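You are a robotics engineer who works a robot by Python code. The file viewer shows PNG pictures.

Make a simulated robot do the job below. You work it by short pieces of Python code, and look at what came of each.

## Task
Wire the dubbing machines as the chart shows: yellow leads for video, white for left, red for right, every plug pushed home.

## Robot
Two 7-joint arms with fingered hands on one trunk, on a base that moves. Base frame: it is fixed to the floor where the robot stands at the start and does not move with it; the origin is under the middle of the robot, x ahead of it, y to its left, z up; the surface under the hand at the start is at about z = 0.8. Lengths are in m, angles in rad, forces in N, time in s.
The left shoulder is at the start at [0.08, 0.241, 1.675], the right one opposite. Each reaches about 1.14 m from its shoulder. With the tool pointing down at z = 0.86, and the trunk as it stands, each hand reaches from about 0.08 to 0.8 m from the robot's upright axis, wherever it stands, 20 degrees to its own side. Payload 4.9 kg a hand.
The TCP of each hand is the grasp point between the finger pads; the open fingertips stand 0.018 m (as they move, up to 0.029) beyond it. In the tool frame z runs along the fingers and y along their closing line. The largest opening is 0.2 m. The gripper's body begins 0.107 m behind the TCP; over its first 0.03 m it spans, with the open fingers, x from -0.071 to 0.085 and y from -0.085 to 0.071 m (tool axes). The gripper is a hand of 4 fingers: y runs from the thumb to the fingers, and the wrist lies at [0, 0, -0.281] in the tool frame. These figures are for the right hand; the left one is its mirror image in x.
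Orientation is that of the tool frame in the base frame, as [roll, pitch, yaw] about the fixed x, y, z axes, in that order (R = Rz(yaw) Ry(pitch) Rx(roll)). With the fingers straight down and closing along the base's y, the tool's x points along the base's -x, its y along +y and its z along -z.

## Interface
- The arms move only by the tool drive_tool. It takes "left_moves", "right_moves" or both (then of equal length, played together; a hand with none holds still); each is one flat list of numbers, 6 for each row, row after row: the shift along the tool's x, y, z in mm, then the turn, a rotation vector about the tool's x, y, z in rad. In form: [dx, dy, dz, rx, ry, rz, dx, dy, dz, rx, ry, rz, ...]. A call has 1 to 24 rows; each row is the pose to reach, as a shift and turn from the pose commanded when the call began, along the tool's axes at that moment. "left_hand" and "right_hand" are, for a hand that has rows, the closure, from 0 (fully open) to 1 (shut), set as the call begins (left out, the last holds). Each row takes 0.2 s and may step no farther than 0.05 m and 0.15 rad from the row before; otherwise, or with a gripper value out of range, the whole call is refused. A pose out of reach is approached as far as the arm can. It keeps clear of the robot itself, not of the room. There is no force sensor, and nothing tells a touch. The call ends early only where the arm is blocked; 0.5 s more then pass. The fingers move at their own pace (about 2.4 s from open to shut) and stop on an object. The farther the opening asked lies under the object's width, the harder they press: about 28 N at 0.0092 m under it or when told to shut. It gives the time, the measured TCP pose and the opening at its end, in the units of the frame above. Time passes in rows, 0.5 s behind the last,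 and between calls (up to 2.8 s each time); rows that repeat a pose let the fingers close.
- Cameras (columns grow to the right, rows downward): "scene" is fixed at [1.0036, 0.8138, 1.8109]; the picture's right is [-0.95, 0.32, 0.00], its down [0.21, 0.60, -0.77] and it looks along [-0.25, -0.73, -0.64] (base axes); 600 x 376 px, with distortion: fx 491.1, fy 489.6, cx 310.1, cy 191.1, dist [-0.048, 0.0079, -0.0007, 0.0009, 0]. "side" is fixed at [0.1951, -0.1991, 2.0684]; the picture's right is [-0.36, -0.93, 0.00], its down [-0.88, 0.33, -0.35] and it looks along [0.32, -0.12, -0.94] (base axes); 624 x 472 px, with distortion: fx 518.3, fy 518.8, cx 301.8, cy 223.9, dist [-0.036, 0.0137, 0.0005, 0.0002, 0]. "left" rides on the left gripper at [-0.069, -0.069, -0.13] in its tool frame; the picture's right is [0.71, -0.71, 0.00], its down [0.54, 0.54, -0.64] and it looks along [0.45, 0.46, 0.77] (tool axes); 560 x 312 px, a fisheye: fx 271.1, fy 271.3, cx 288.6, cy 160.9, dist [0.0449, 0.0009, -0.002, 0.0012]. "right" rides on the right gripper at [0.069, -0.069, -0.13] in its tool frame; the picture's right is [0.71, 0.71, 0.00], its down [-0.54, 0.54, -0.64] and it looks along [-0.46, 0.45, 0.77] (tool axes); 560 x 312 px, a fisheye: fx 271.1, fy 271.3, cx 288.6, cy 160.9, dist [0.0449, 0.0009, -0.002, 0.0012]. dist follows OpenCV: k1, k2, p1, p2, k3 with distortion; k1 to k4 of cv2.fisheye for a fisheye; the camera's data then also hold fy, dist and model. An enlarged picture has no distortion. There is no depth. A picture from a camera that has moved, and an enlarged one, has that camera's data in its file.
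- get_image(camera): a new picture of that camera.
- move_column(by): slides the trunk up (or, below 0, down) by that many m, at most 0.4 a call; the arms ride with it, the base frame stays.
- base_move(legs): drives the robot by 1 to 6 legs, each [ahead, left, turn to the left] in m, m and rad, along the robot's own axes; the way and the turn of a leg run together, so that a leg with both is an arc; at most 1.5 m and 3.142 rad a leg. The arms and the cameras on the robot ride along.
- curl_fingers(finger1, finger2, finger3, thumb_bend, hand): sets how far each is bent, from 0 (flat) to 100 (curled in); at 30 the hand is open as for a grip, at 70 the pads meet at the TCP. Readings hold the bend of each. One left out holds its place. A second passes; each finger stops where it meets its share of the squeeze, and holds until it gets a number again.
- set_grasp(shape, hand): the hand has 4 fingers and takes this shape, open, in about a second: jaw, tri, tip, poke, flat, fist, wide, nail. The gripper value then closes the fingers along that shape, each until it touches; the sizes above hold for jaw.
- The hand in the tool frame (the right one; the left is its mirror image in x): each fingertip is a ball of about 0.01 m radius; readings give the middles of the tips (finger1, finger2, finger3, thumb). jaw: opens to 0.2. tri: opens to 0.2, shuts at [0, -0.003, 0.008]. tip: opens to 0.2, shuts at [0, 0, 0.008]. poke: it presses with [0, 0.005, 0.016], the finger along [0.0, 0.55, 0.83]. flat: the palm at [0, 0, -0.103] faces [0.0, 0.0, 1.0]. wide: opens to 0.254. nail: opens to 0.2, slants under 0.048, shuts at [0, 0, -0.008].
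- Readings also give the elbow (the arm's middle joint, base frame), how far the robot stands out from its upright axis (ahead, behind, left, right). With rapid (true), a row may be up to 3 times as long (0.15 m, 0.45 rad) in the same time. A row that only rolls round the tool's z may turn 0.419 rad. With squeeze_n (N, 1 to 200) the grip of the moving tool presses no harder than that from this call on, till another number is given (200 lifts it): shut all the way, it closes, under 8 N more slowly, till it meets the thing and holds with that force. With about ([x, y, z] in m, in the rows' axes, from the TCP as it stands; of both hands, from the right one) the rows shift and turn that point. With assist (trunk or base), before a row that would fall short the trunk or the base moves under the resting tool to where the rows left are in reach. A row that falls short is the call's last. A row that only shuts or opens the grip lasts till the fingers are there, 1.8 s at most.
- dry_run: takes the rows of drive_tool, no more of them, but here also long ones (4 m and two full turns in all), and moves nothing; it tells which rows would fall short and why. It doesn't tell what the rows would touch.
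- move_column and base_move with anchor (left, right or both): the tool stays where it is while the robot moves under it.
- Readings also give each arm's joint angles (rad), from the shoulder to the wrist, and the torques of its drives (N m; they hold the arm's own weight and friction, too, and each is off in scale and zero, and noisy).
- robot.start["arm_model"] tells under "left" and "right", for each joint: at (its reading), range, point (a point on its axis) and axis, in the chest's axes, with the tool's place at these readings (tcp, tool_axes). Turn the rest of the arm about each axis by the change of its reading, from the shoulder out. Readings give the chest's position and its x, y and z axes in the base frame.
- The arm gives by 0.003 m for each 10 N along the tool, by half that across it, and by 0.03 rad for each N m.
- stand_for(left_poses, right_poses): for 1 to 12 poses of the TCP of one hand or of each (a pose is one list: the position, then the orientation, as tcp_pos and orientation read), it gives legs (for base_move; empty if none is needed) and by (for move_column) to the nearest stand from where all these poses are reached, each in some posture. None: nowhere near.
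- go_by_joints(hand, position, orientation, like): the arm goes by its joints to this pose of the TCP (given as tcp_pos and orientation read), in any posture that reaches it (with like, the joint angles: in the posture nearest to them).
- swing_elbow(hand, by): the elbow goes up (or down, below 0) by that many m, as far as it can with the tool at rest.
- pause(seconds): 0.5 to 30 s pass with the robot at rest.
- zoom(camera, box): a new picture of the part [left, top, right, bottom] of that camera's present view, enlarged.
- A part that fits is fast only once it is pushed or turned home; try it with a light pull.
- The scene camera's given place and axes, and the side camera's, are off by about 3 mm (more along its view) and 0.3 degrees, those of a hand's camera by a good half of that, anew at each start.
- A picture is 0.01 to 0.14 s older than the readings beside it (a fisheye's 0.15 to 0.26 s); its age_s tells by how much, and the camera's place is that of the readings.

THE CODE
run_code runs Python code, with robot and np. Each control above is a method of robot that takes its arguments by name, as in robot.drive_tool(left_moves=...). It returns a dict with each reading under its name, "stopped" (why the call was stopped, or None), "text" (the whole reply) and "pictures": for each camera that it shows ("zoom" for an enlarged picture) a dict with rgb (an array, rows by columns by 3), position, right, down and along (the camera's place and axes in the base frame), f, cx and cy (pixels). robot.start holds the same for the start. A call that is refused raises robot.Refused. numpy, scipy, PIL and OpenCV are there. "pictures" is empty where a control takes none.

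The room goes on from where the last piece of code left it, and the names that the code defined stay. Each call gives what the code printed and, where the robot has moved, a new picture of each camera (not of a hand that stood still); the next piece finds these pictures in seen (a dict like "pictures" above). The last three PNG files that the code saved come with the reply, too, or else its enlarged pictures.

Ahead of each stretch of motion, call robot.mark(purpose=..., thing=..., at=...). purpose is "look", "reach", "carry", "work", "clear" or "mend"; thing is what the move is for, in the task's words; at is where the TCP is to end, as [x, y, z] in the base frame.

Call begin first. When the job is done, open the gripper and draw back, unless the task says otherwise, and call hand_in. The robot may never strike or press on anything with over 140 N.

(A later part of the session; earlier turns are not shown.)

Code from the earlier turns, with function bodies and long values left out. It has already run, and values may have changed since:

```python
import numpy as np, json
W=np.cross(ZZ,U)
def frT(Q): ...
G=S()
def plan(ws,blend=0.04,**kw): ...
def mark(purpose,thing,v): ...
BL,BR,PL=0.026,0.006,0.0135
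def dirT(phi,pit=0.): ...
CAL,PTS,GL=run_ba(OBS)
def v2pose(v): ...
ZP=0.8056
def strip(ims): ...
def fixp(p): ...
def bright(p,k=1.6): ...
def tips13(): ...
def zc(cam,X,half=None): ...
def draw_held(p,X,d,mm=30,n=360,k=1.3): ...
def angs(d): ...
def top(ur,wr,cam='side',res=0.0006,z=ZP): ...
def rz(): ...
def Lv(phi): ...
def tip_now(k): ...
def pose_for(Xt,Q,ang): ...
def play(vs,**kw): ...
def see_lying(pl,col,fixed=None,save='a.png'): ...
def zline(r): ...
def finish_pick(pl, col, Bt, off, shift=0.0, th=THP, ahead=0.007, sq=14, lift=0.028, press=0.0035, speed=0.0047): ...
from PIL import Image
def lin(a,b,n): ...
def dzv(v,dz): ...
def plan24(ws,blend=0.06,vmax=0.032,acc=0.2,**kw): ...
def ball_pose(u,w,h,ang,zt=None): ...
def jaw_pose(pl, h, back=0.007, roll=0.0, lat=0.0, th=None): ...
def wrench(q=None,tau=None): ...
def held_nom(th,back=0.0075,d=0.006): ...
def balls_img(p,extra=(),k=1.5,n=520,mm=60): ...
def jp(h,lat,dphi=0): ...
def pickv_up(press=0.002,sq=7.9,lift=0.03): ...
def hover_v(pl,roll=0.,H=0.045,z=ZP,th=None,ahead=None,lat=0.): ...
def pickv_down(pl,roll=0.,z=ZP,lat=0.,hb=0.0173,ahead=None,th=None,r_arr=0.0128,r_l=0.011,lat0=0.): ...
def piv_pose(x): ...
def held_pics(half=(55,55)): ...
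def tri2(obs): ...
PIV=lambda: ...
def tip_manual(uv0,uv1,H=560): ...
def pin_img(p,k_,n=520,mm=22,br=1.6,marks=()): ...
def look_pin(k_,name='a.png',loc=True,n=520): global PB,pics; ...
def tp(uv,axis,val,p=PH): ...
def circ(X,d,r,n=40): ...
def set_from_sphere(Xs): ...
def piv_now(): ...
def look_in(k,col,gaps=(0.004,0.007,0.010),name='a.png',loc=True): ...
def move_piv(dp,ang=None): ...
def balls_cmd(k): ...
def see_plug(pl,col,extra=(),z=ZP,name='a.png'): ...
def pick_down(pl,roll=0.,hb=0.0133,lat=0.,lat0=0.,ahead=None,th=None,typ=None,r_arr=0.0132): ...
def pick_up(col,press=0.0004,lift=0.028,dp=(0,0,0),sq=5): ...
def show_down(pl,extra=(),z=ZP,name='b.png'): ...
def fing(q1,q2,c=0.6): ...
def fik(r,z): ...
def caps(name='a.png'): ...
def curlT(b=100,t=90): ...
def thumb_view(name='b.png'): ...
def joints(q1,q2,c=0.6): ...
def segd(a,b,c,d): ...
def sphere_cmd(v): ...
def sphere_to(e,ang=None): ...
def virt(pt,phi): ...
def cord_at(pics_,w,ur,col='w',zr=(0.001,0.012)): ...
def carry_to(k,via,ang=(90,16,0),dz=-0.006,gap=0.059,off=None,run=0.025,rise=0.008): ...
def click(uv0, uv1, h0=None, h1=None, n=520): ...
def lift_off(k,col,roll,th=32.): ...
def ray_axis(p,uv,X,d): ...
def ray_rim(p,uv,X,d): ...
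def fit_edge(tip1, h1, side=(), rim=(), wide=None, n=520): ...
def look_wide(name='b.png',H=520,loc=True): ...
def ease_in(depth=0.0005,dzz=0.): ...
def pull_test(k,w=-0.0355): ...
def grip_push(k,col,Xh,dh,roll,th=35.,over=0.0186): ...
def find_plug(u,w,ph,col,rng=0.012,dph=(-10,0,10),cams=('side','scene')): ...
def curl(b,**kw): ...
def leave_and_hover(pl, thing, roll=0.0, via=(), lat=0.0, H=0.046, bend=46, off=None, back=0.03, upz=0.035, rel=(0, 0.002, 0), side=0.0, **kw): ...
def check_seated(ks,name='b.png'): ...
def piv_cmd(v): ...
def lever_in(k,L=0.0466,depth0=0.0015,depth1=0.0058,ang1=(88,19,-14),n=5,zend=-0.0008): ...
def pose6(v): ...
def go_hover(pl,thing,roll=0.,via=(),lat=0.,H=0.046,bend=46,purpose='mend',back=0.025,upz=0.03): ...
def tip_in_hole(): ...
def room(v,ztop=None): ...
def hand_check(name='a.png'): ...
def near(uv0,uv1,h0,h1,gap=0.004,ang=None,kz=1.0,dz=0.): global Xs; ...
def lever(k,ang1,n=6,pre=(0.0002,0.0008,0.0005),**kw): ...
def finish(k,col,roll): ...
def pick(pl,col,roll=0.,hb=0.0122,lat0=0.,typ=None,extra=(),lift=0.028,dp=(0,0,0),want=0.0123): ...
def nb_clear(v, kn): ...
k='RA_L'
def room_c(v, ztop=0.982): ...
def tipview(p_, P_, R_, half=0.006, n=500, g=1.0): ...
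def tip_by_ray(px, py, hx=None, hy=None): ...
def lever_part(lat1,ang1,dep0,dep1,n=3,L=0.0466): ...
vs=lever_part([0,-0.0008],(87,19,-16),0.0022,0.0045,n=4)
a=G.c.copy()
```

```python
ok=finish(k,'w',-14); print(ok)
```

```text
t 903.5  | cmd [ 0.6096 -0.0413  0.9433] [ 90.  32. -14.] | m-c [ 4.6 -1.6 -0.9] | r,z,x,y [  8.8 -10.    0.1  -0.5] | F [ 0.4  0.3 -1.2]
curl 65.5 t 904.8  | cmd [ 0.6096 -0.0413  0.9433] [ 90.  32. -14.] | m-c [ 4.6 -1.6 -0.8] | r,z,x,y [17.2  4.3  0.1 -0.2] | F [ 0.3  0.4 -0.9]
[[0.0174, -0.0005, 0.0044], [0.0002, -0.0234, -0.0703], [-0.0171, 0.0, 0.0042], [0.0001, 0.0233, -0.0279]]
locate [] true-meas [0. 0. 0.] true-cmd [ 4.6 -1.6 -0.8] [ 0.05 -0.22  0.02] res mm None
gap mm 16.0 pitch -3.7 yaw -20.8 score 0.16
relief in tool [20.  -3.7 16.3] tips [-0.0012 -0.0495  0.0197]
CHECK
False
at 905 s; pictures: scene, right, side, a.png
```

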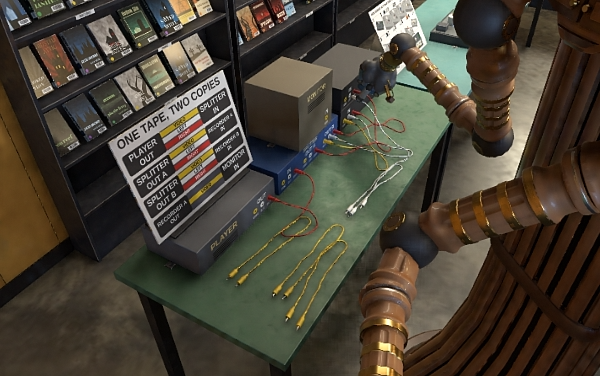

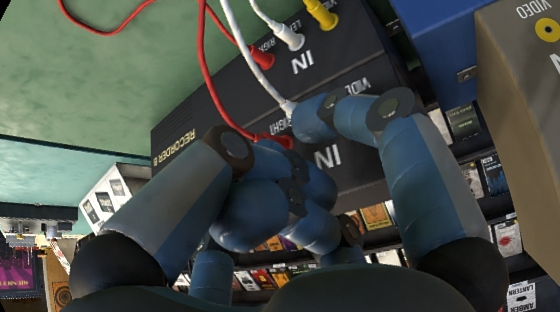

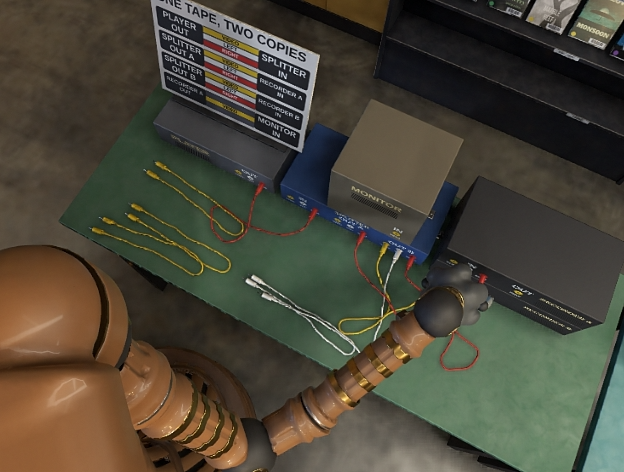

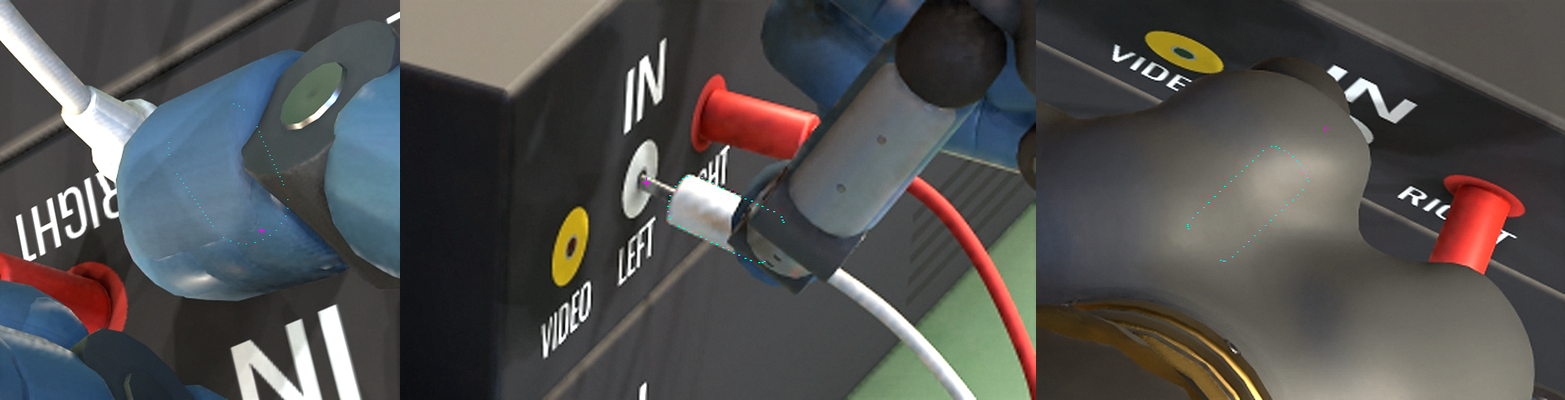

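```python
S=frT(PTS[k]); p=fixp(zc('right',S-W*0.025)); z=zc('scene',S-W*0.02,(14,8.8))
def sock_pose(gap,pit,yaw=0):
    d=dirT(90+yaw,pit); return frT(PTS[k])-d*(BL/2+gap),d
Xh,dh=sock_pose(0.0108,9)
strip([draw_held(a,Xh,dh,mm=70,n=600,k=1.3) for a in (p,z)]).save('a.png')
```

```text
at 905 s; pictures: a.png
```

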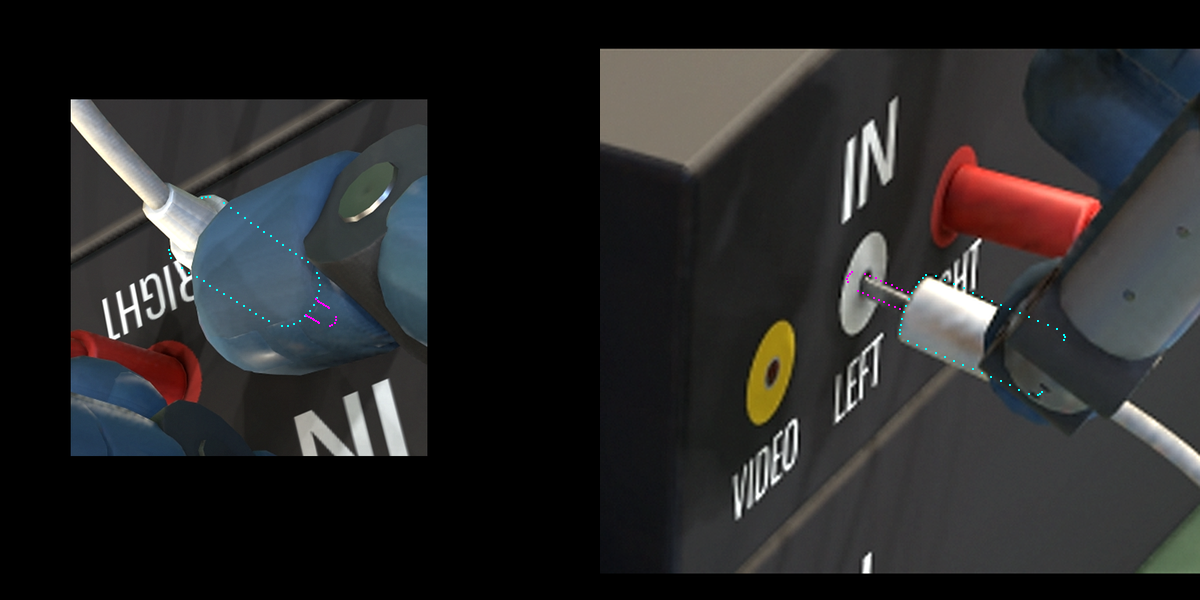

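```python
G.Xh,G.dh=sock_pose(0.0108,10)
if grip_push(k,'w',G.Xh,G.dh,-14): pull_test(k,w=-0.0368); print('pulled')
```

```text
grip at [ -0.  -43.3  -8.1]
t 906.2  | cmd [ 0.61   -0.0373  0.9178] [ 90.  37. -14.] | m-c [ 3.2 -1.5 -0.2] | r,z,x,y [21.6  8.2 -0.3 -0.2] | F [ 0.3  0.  -0.8]
locate ['RA_L'] true-meas [0.4 0.1 1.4] true-cmd [ 3.7 -1.5  1.3] [0.1  0.06 0.08] res mm 0.09
miss [ 0.9 -0.1 -1.5]
curl 70 t 907.5  | cmd [ 0.61   -0.0373  0.9178] [ 90.  37. -14.] | m-c [ 3.3 -2.2  0. ] | r,z,x,y [11.   9.7  0.3 -1.4] | F [ 1.2  3.6 -1.4]
curl 100 t 908.6  | cmd [ 0.61   -0.0373  0.9178] [ 90.  37. -14.] | m-c [ 3.4 -2.1 -1.5] | r,z,x,y [10.6  8.4  0.3 -1. ] | F [-0.1  2.6 -0.3]
([0.0109, -0.0013, 0.0085], [-0.0103, -0.0008, 0.0082])
t 910.3  | cmd [ 0.6092 -0.0245  0.9283] [ 90.  35. -14.] | m-c [ 4.5 -4.2 -0.4] | r,z,x,y [10.9  8.7  0.6 -4.6] | F [-0.4 10.6 -0. ]
([0.0115, -0.0055, 0.0089], [-0.0103, -0.0036, 0.0085])
locate ['RA_L'] true-meas [ 1.1 -0.4  0.4] true-cmd [ 5.5 -4.6  0. ] [ 0.15 -0.18  0.02] res mm 0.08
balls [  0.4 -36.9  -0.6]
t 911.6  | cmd [ 0.6077 -0.0126  0.9314] [ 90.  35. -14.] | m-c [ 5.7 -8.3 -0.4] | r,z,x,y [10.6  9.   0.5 -8.3] | F [-0.7 18.7  0.1]
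([0.0111, -0.0081, 0.009], [-0.0101, -0.0085, 0.0089])
locate ['RA_L'] true-meas [0.2 0.1 0.4] true-cmd [ 5.9 -8.2  0. ] [-0.07 -0.41 -0.15] res mm 0.04
balls [ -0.  -31.6   0.3]
t 913.6  | cmd [ 0.6106 -0.0308  0.9248] [ 90.  35. -14.] | m-c [ 4.1  0.1 -0.6] | r,z,x,y [10.1  8.8  0.7  2.1] | F [ 0.1 -2.3 -0.7]
([0.0108, 0.0025, 0.0087], [-0.0095, 0.0016, 0.0088])
pulled
at 914 s; pictures: scene, right, side, a.png
```

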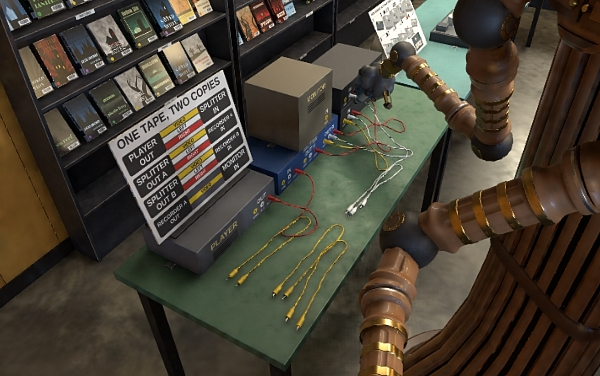

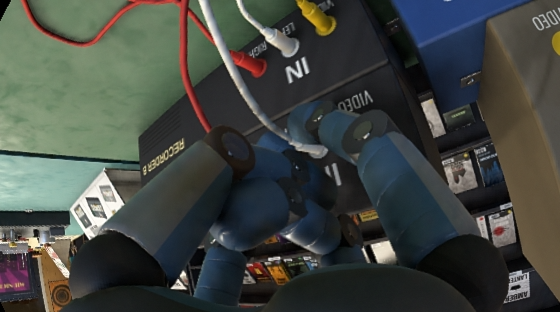

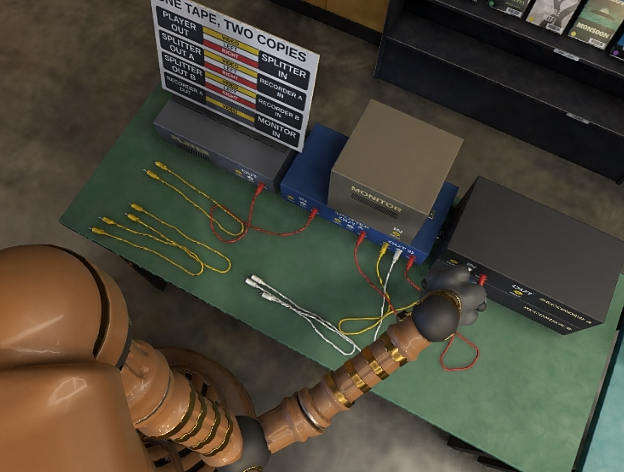

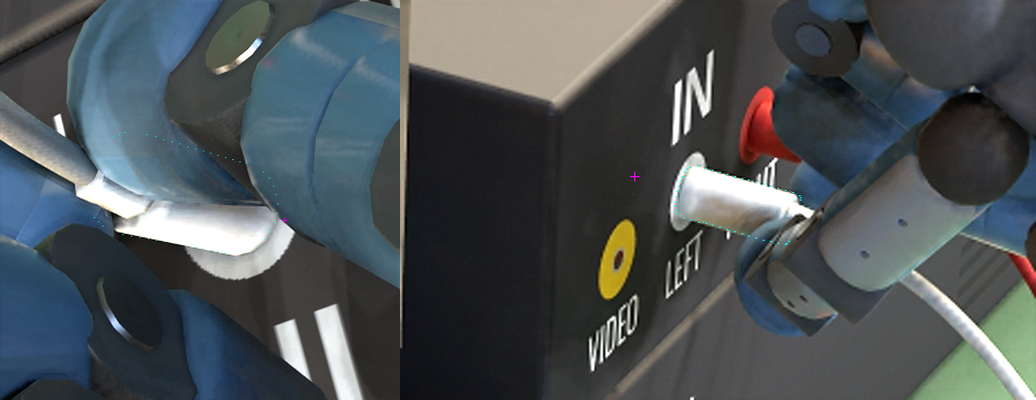

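```python
G.used.add(k)
top((0.12,0.62),(-0.36,-0.08),cam='side',res=0.0005).save('a.png')
X=frT([0.20,-0.25,ZP]); z=zc('scene',X,(30,18.8)); Image.fromarray(z['rgb']).save('c.png')
```

```text
at 914 s; pictures: a.png, c.png
```

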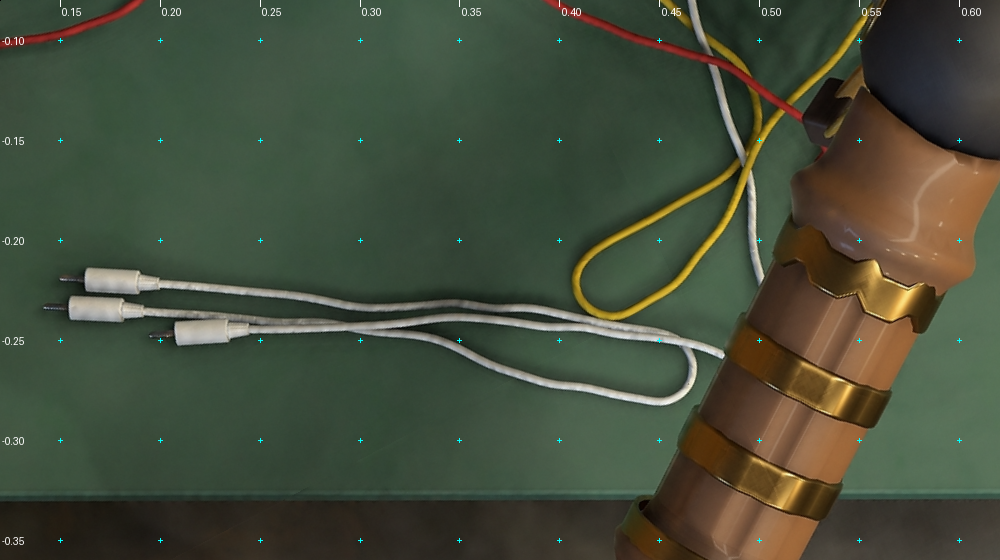

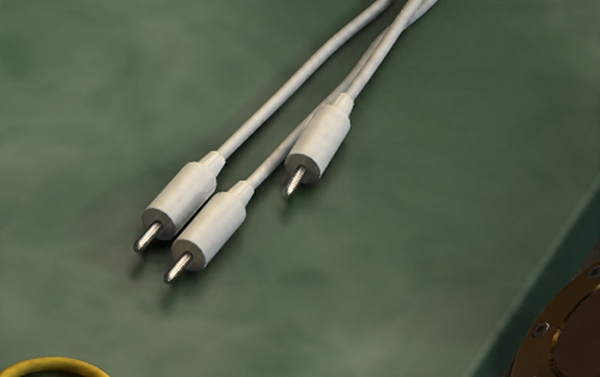

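```python
pl=find_plug(.221,-.246,184,'w',rng=0.003,dph=(-3,3))
via=[[0.56,-0.16,0.96,100,25,-12],[0.36,-0.22,0.91,150,8,-8]]
leave_and_hover(pl,'white lead, second plug',roll=-8,via=via,rel=(0,0.0025,0))
pl=see_plug(pl,'w'); check_seated(['RA_L','RA_R'])
```

```text
[  0.2212  -0.2457 183.4538] 0.52
t 915.1  | cmd [ 0.6106 -0.0283  0.9248] [ 90.  35. -14.] | m-c [ 4.5 -3.   0.1] | r,z,x,y [12.2  9.1  0.4  0.6] | F [ 0.6  1.6 -0.2]
curl 46 t 916.4  | cmd [ 0.6106 -0.0283  0.9248] [ 90.  35. -14.] | m-c [ 4.1 -2.7 -0. ] | r,z,x,y [16.3  8.4  0.9  0. ] | F [ 0.3  0.5 -0.9]
t 917.7  | cmd [ 0.6106 -0.0608  0.9598] [ 90.  35. -14.] | m-c [ 3.2 -1.3 -0.9] | r,z,x,y [22.   9.4 -0.3  0.4] | F [ 0.1  0.4 -1. ]
16 rows
every row is in reach
t 921.4  | cmd [ 0.2377 -0.2427  0.8371] [183.5   2.   -8. ] | m-c [ 3.9 -1.4 -1.4] | r,z,x,y [69.8  8.2  0.2 -0.4] | F [ 0.1 -0.   0.5]
[[0.07, -0.0006, 0.0078], [-0.0002, -0.0253, -0.0723], [-0.0696, -0.0003, 0.0086], [-0.0002, 0.0234, -0.0235]] [-0.012, -0.803, 0.668, 2.323, 0.452, -1.487, -1.244]
locate ['SA_L', 'SA_V', 'P_L', 'P_V'] true-meas [ 0.9 -1.5 -0.3] true-cmd [ 4.8 -2.9 -1.7] [ 0.04  0.07 -0.11] res mm 0.29
hand cam [  0.2213  -0.2455 183.6657] 0.55 vs given [0.  0.2 0.2]
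two cams [ 0.2219 -0.2456  0.8058] [185.3   2.6] [(np.float32(0.54), np.float32(0.58)), (np.float32(0.35), np.float32(0.34))]
at 921 s; pictures: scene, right, side, a.png, b.png
```

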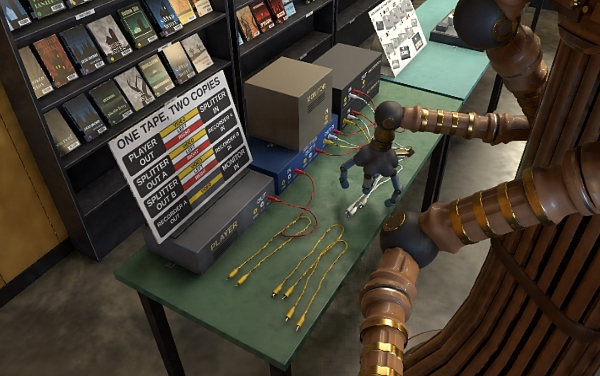

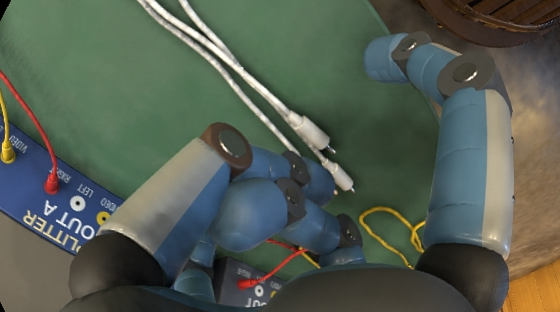

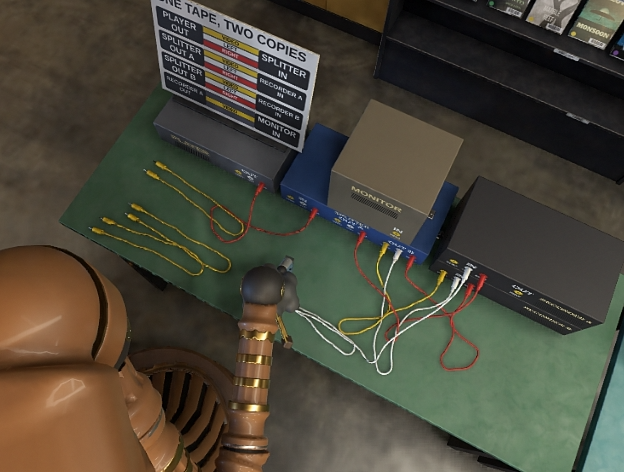

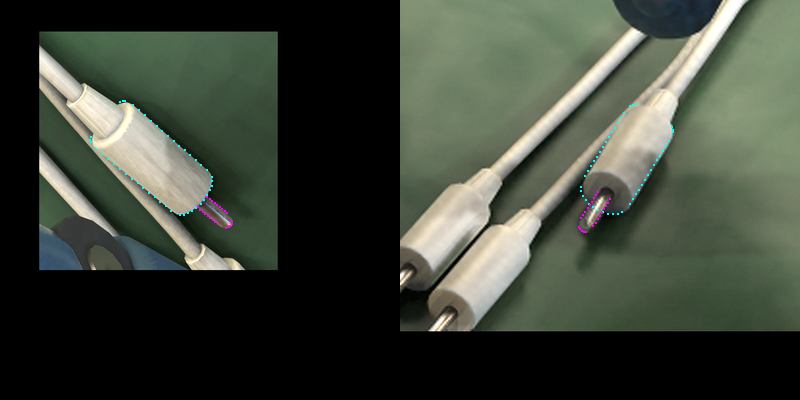

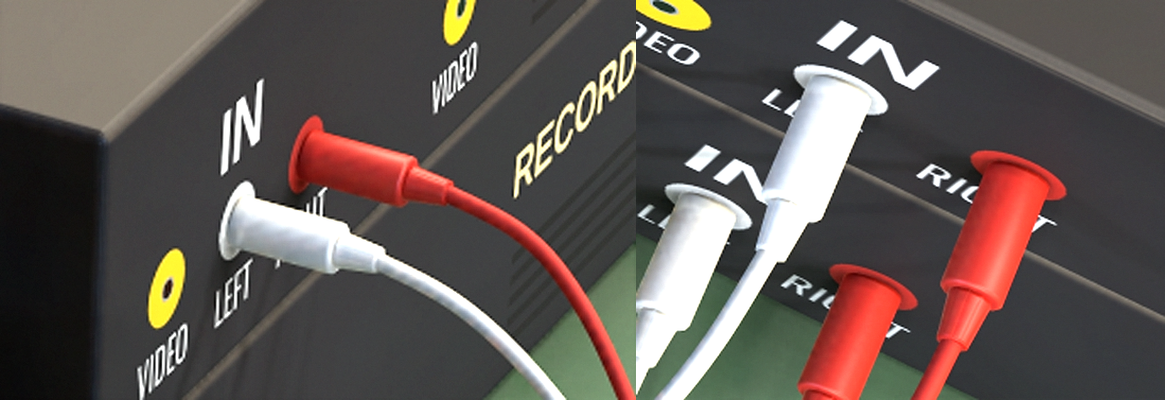

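```python
pl=np.array([0.2215,-0.2456,184.3])
pick_down(pl,roll=-8,hb=0.0162,typ=[0.0046,-0.0024,-0.0015])
show_down(pl); print(tips13())
```

```text
t 922.1  | cmd [ 0.2372 -0.2416  0.8349] [184.3   2.   -8. ] | m-c [ 3.9 -2.4 -1. ] | r,z,x,y [69.8  8.2  0.2 -0.4] | F [0.4 0.1 0.8]
curl 100 t 923.4  | cmd [ 0.2372 -0.2416  0.8349] [184.3   2.   -8. ] | m-c [ 3.9 -2.4 -1. ] | r,z,x,y [52.6  6.  -0.1 -0. ] | F [ 0.3 -0.1  0.2]
t 925.1  | cmd [ 0.2372 -0.2416  0.8209] [184.3   2.   -8. ] | m-c [ 4.4 -1.9 -0.1] | r,z,x,y [27.8 -1.7  0.4  0.4] | F [ 0.2 -0.1  1. ]
t 929.0  | cmd [ 0.2372 -0.2416  0.8077] [184.3   2.   -8. ] | m-c [ 3.5 -2.2  0.7] | r,z,x,y [ 10.6 -10.4   0.7  -0.2] | F [ 0.2 -0.1 -0. ]
locate ['SA_L', 'SA_V', 'SI_V'] true-meas [ 0.4 -0.1 -1.1] true-cmd [ 3.9 -2.3 -0.4] [0.06 0.18 0.22] res mm 0.21
balls [array([ 243. , -256.5,   17.3]), array([ 241. , -235.5,   18.5])] rear face in tool [0.5 6.7 1.9]
([0.0113, -0.0004, -0.0113], [-0.0098, -0.0001, -0.0096])
at 929 s; pictures: scene, right, side, b.png
```

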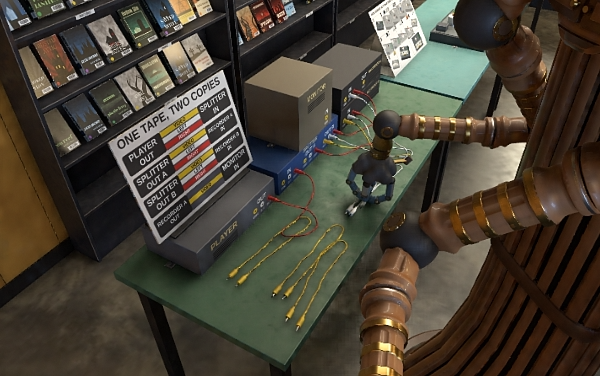

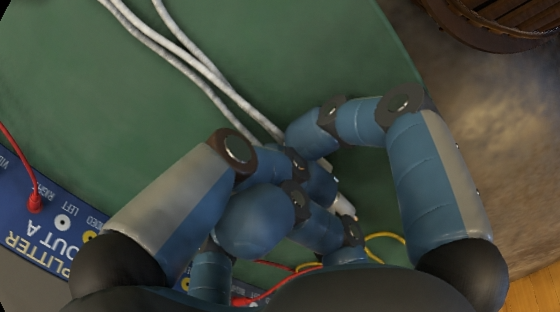

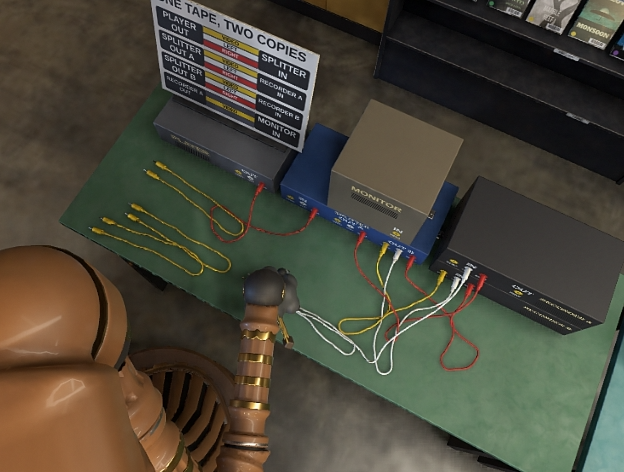

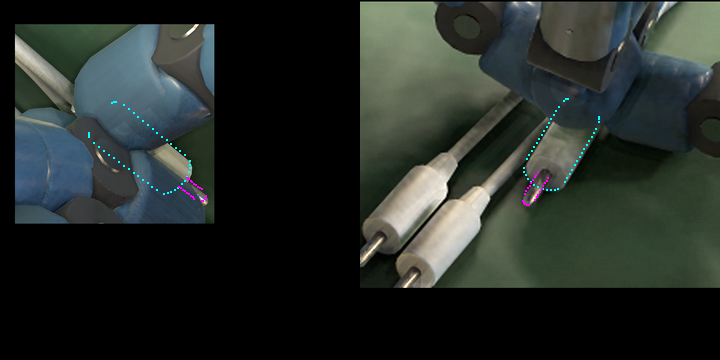

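```python
Lf=Lv(pl[2]); print(Lf)
a=dzv(G.c,-0.0016); b=a.copy(); b[:3]+=Lf*0.007; b[3]-=7; c_=dzv(b,-0.0028)
mark('reach',G.thing,c_); play([a,(a+b)/2,b,(b+c_)/2,c_]); print(tips13())
pl2=np.array([pl[0],pl[1],pl[2]-11]); pl2[:2]+=Lf[:2]*0.003
show_down(pl2)
X=frT([pl[0],pl[1],ZP]); Image.fromarray(bright(zc('scene',X,(15,9.4)),1.5)['rgb']).save('a.png')
```

```text
[ 0.075  -0.9972  0.    ]
t 930.4  | cmd [ 0.2378 -0.2485  0.8033] [177.3   2.   -8. ] | m-c [ 5.3 -0.8 -1.3] | r,z,x,y [ 10.6 -10.4   0.7  -0.2] | F [-0.   0.1 -0.7]
([0.0113, -0.0004, -0.0113], [-0.0098, -0.0001, -0.0096])
locate ['SA_L', 'SI_L'] true-meas [-0.6 -0.9  0.2] true-cmd [ 4.7 -1.8 -1.1] [ 0.4  -0.06  0.01] res mm 0.19
balls [array([ 242.7, -263.1,   12.2]), array([ 243.2, -242. ,   13.5])] rear face in tool [-0.4  7.9 -3.1]
at 930 s; pictures: scene, right, side, b.png, a.png
```

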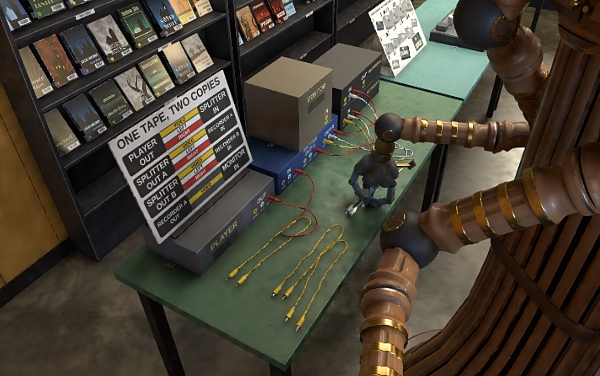

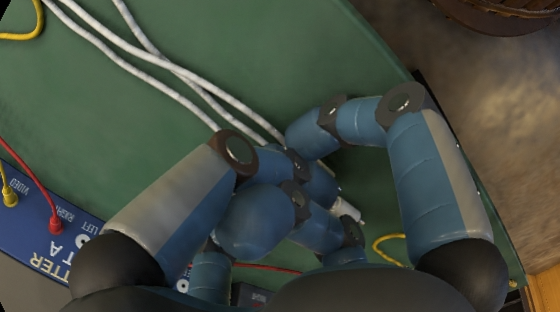

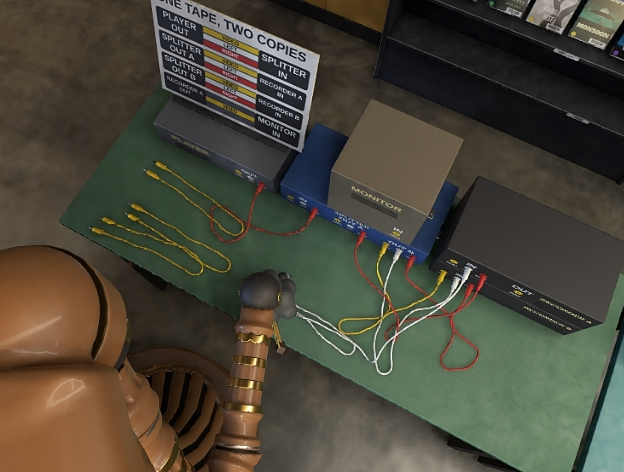

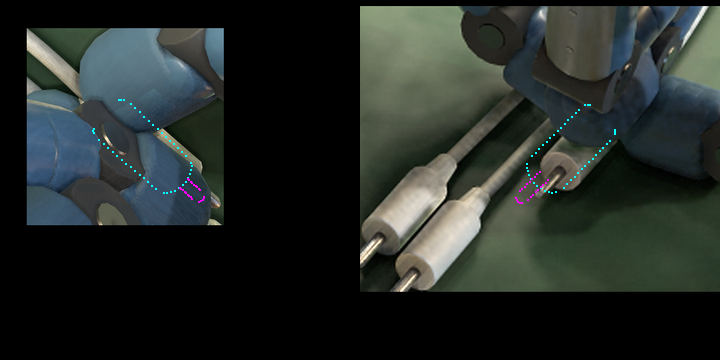

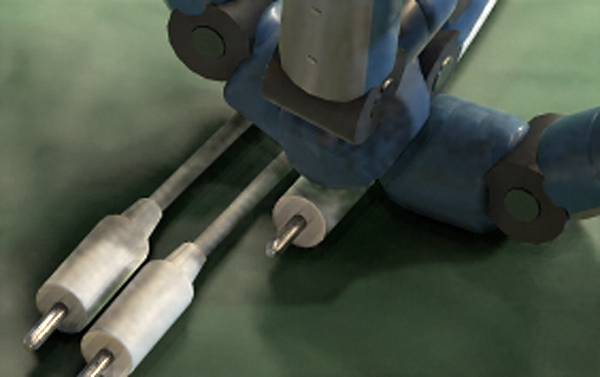

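```python
def close_lift(press=0.0005,lift=0.028,dp=(0,0,0)):
    P_=dzv(G.c,-press); play([P_],squeeze_n=5); curl(100)
    Lf=dzv(P_,lift); Lf[:3]+=dp; mark('carry',G.thing,Lf)
    play([P_+(Lf-P_)*x for x in (0.1,0.3,0.55,0.8,1)]); print(G.r['right_fingertips'])
    G.xm=rz()[2]; G.zp=rz()[1]+0.0075
    G.x=np.array([0,2,0,0,0]); G.Xt,G.dt=piv_pose(G.x)
    return 0.0095<rz()[0]<0.0113
ok=close_lift(); print(ok)
X=G.P+G.R@G.Xt; Image.fromarray(bright(zc('scene',X,(25,15.7)),1.5)['rgb']).save('a.png')
```

```text
t 931.0  | cmd [ 0.2378 -0.2485  0.8028] [177.3   2.   -8. ] | m-c [ 5.1 -1.9 -1.6] | r,z,x,y [ 10.6 -10.4   0.7  -0.2] | F [ 0.1 -0.1 -0.1]
curl 100 t 931.9  | cmd [ 0.2378 -0.2485  0.8028] [177.3   2.   -8. ] | m-c [ 4.9 -1.9 -1.3] | r,z,x,y [10.  -9.7  1.1 -0.2] | F [-0.2 -0.4 -1.1]
t 933.2  | cmd [ 0.2378 -0.2485  0.8308] [177.3   2.   -8. ] | m-c [ 4.  -0.9  0.1] | r,z,x,y [10.1 -9.2  1.   0.2] | F [ 0.1 -0.1 -0.3]
[[0.0111, -0.0001, -0.0094], [0.0, -0.0196, -0.0735], [-0.0092, 0.0004, -0.0089], [0.0, 0.0236, -0.0271]]
True
at 933 s; pictures: scene, right, side, a.png
```

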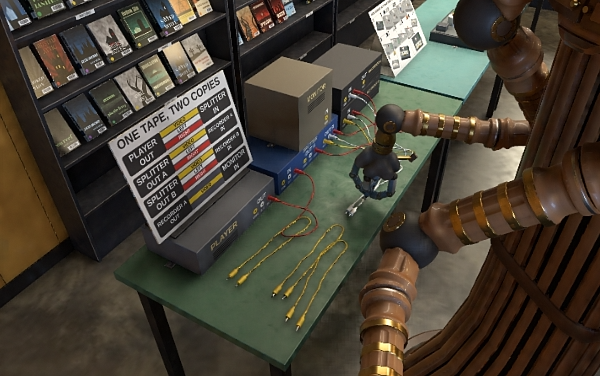

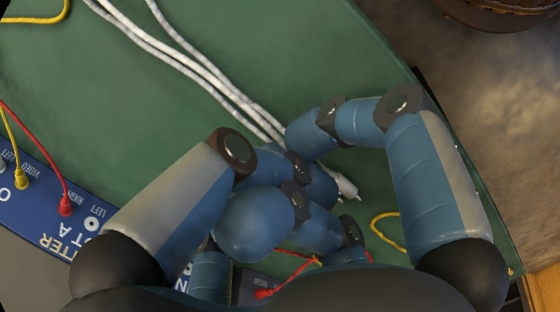

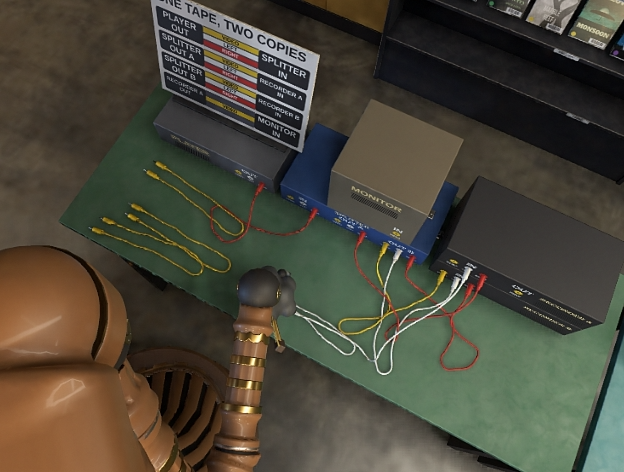

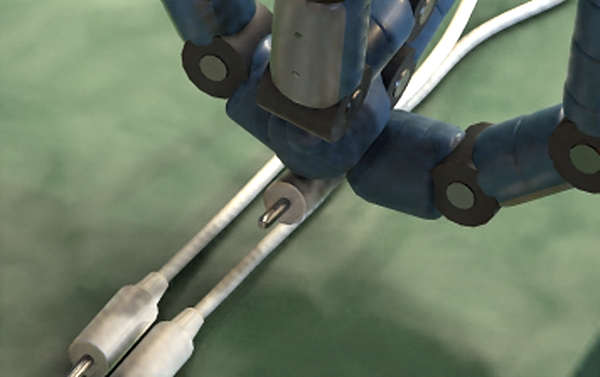

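```python
k='SA_L'; G.ztop=9
if carry_to(k,[[0.238,-0.24,0.862,162,6,-8],[0.255,-0.18,0.88,122,12,-10],[0.305,-0.125,0.872,95,16,-14]],ang=(86,16,-15),dz=-0.005,gap=0.06,run=0.02,rise=0.018):
    look_wide(); look_pin(k,loc=False); tip_now(k)
```

```text
18 rows
every row is in reach
t 937.1  | cmd [ 0.3219 -0.054   0.8308] [ 86.  16. -15.] | m-c [ 2.7 -1.5 -2.4] | r,z,x,y [10.2 -9.9  0.9  0.2] | F [0.3 0.1 0.2]
([0.0111, -0.0001, -0.0094], [-0.0093, 0.0005, -0.0104]) [0.284, -0.206, 0.705, 2.012, -0.108, -1.555, -0.098]
locate ['SI_L', 'SA_L'] true-meas [ 0.9 -0.9  1.2] true-cmd [ 3.5 -2.4 -1.3] [ 0.37  0.04 -0.23] res mm 0.15
tip-socket mm [ -1.1 -14.6   9.7] [91.3 17.4]
at 937 s; pictures: scene, right, side, b.png, a.png
```

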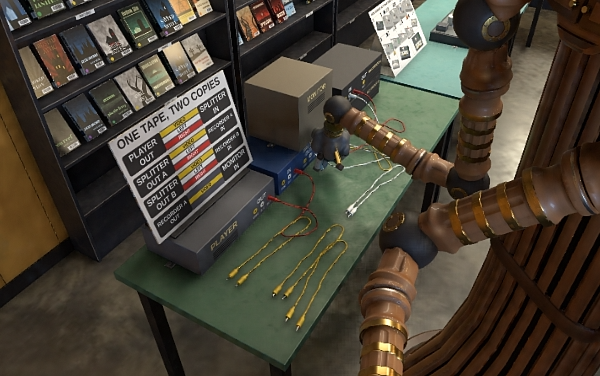

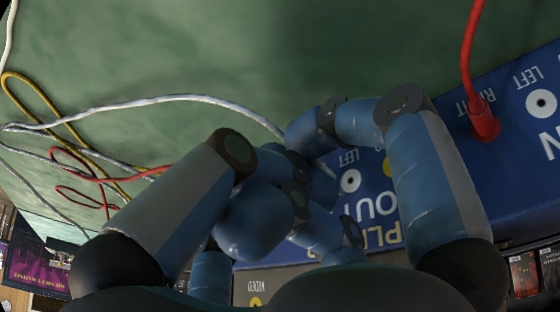

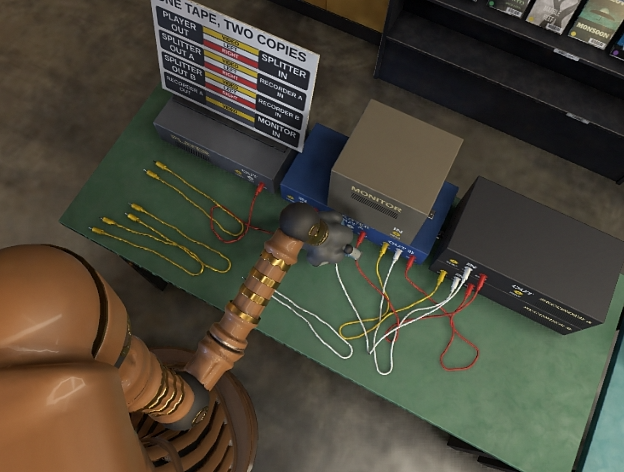

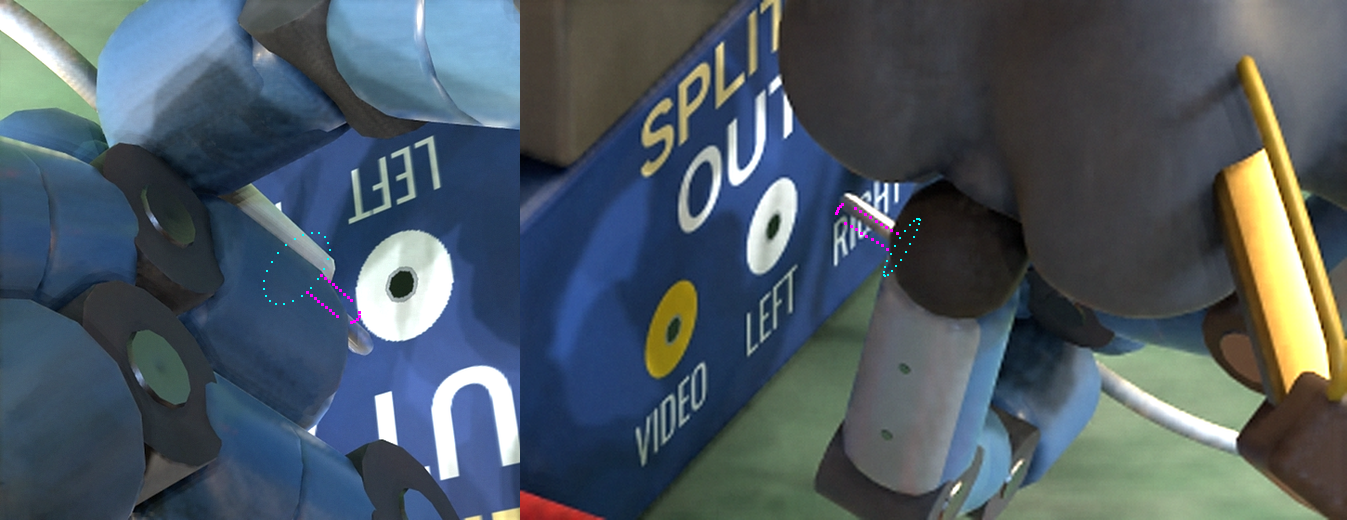

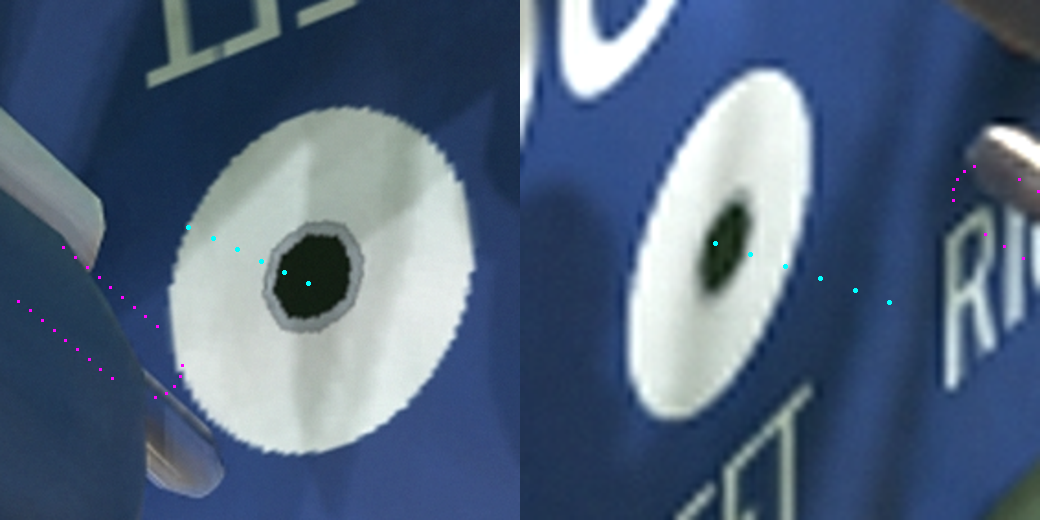

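```python
Xs=click((190,465),(1000,158),(313,277),(725,247))
def options(kn,phs=(86,82,78,74),ths=(14,16,18),ros=(-10,-15,-20),zt=9):
    for ph in phs:
      for th in ths:
        for ro in ros:
            v=sphere_to([0,0.0005,0],(ph,th,ro)); P,R=v2pose(v+G.off); d=R@G.dt
            print(ph,th,ro,'entry',round(np.degrees(np.arccos(d@W)),1),angs(d),nb_clear(v,kn) if kn else '','room',room(v),room_c(v,zt))
options('SA_R',ths=(16,18),ros=(-12,-18))
look_pin(k,loc=False)
```

```text
res mm [ 0.33 -0.5   0.25 -0.5 ]
sphere-socket [ -4.9 -18.7  15.8] slide,pitch,yaw [ 0.2 11.7  2.2] world [96.6 26. ]
86 16 -12 entry 26.9 [95.1 26.5] [20.6 10. ] room [ 1.1 13. ] 5.4
86 16 -18 entry 26.6 [98.  25.4] [20.1  9.2] room [0.5 9.7] 4.7
86 18 -12 entry 28.9 [95.7 28.4] [20.5 10.4] room [ 4.6 11.1] 9.1
86 18 -18 entry 28.6 [98.8 27.3] [19.8  8.9] room [4.  7.9] 8.4
82 16 -12 entry 26.5 [91.1 26.5] [23.2 12.5] room [-0.6 13. ] 3.9
82 16 -18 entry 25.7 [94.  25.4] [22.8 11.9] room [-1.9  9.7] 2.5
82 18 -12 entry 28.5 [91.7 28.4] [23.  12.6] room [ 2.8 11.1] 7.6
82 18 -18 entry 27.7 [94.8 27.3] [22.4 11.5] room [1.5 7.9] 6.2
78 16 -12 entry 26.6 [87.1 26.5] [25.9 15.2] room [-2.7 13. ] 2.3
78 16 -18 entry 25.4 [90.  25.4] [25.6 14.9] room [-4.6  9.7] 0.1
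78 18 -12 entry 28.5 [87.7 28.4] [25.7 15.2] room [ 0.7 11.1] 6.0
78 18 -18 entry 27.3 [90.8 27.3] [25.2 14.4] room [-1.2  7.9] 3.8
74 16 -12 entry 27.3 [83.1 26.5] [28.7 18.2] room [-5.1 13. ] 0.7
74 16 -18 entry 25.7 [86.  25.4] [28.5 18. ] room [-7.7  9.7] -2.3
74 18 -12 entry 29.0 [83.7 28.4] [28.5 18. ] room [-1.8 11.1] 4.3
74 18 -18 entry 27.4 [86.8 27.3] [28.  17.4] room [-4.3  7.9] 1.4
at 937 s; pictures: a.png
```

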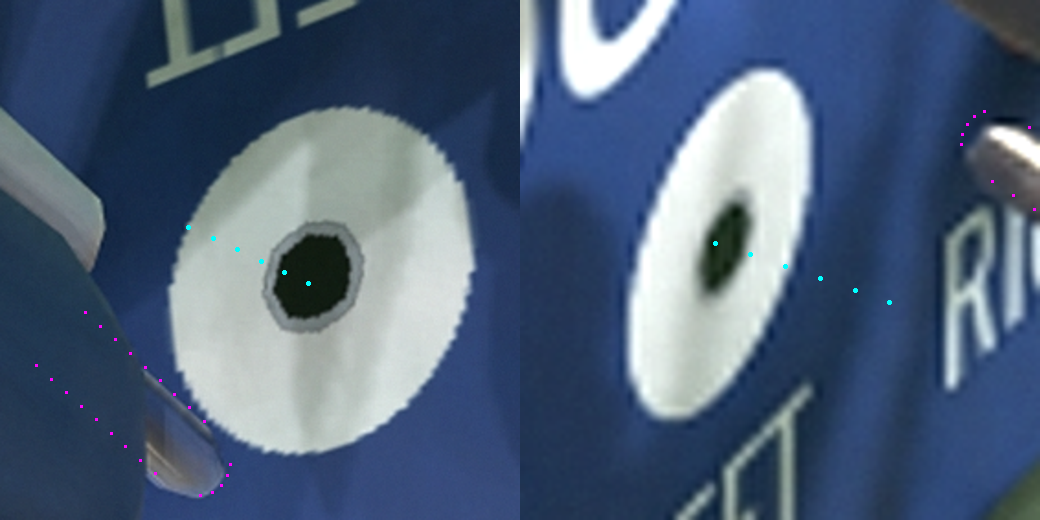

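```python
def go_near(ang,gap=0.005,kn=None,dz=0.):
    global p
    v=sphere_to([0,-gap,dz],ang); vs=plan([v],vmax=0.007,wmax=0.05)
    if kn: print([float(nb_clear(x,kn)[1]) for x in vs])
    print('room',room(v))
    mark('carry',G.thing,v); play(vs); print(tips13())
    look_wide(); look_pin(k,loc=False); tip_now(k)
go_near((79,17.5,-11),kn='SA_R')
```

```text
[31.0, 28.6, 25.0, 22.1, 20.6, 20.1, 19.9]
room [ 6.2 12.2]
t 938.8  | cmd [ 0.3205 -0.0398  0.8135] [ 79.   17.5 -11. ] | m-c [ 4.1 -1.1 -1.7] | r,z,x,y [ 10.  -10.    1.2  -0.8] | F [ 0.   1.2 -0.7]
([0.0111, -0.0001, -0.0094], [-0.0088, -0.0014, -0.0106])
locate ['SA_V', 'SA_L'] true-meas [0.5 0.3 0.9] true-cmd [ 4.6 -0.7 -0.8] [ 0.1   0.3  -0.23] res mm 0.14
tip-socket mm [ 1.2 -2.   1.4] [87.8 28.3]
at 939 s; pictures: scene, right, side, b.png, a.png
```

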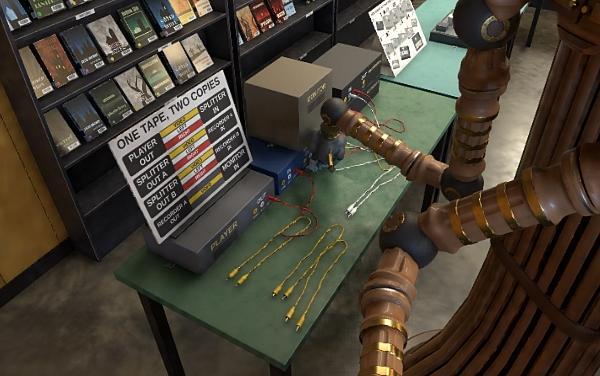

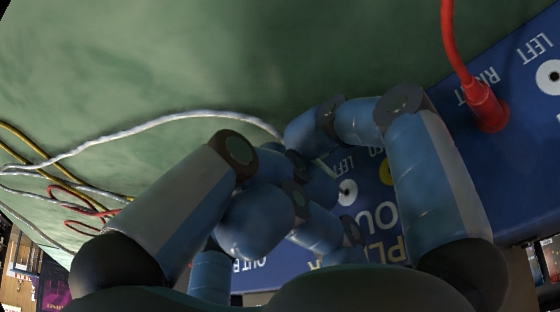

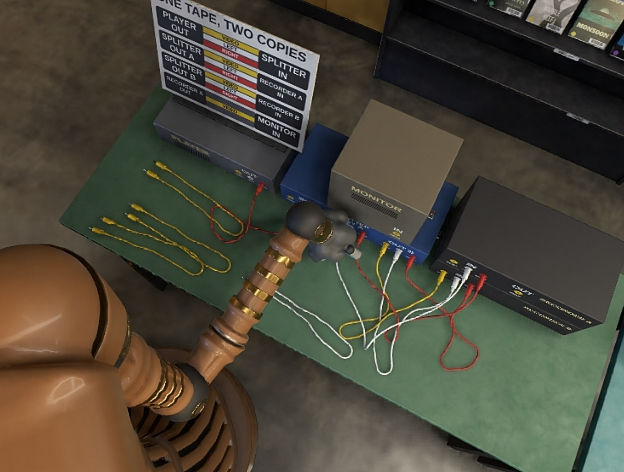

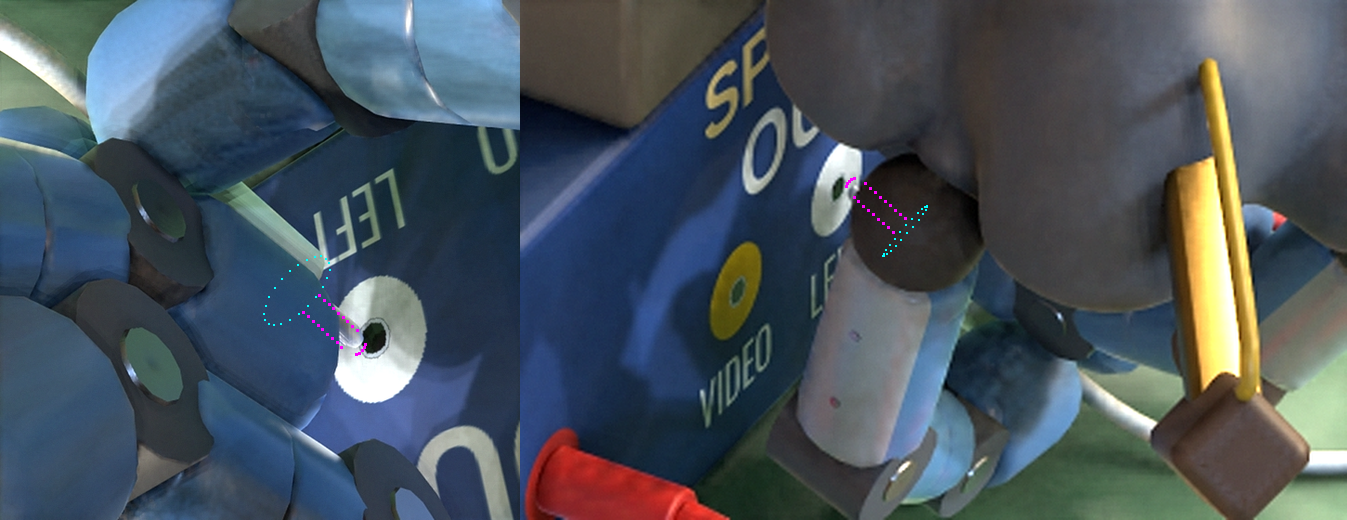

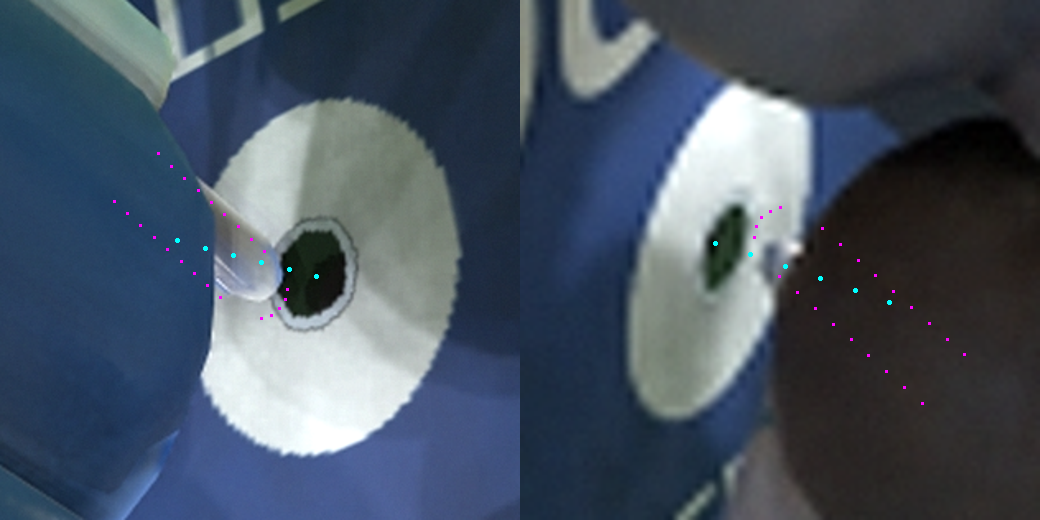

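```python
Xs=click((251,271),(797,268),(315,273),(725,247))
options('SA_R',phs=(79,76,73),ths=(17.5,19),ros=(-11,-16))
S=frT(PTS['SA_R']); Image.fromarray(bright(zc('side',S-W*0.04,(30,22.7)),1.6)['rgb']).save('b.png')
```

```text
res mm [ 0.16 -0.25  0.15 -0.23]
sphere-socket [ 0.4 -4.1  0.3] slide,pitch,yaw [-0.6 11.8  3.2] world [88.9 28.3]
79 17.5 -11 entry 28.3 [88.9 28.3] [24.3 13.9] room [ 0.4 12.4] 5.5
79 17.5 -16 entry 27.4 [91.5 27.3] [23.8 13. ] room [-1.2  9.6] 3.8
79 19 -11 entry 29.7 [89.4 29.7] [24.3 14. ] room [ 2.9 11. ] 8.3
79 19 -16 entry 28.8 [92.1 28.7] [23.5 12.8] room [1.4 8.3] 6.6
76 17.5 -11 entry 28.6 [85.9 28.3] [26.4 15.9] room [-1.3 12.4] 4.4
76 17.5 -16 entry 27.4 [88.5 27.3] [25.9 15.2] room [-3.3  9.6] 2.2
76 19 -11 entry 29.9 [86.4 29.7] [26.3 15.9] room [ 1.2 11. ] 7.1
76 19 -16 entry 28.7 [89.1 28.7] [25.6 15. ] room [-0.7  8.3] 5.0
73 17.5 -11 entry 29.1 [82.9 28.3] [28.5 18.1] room [-3.1 12.4] 3.2
73 17.5 -16 entry 27.7 [85.5 27.3] [28.  17.5] room [-5.4  9.6] 0.6
73 19 -11 entry 30.4 [83.4 29.7] [28.4 18.1] room [-0.6 11. ] 5.9
73 19 -16 entry 29.0 [86.1 28.7] [27.8 17.2] room [-2.9  8.3] 3.3
at 939 s; pictures: b.png
```

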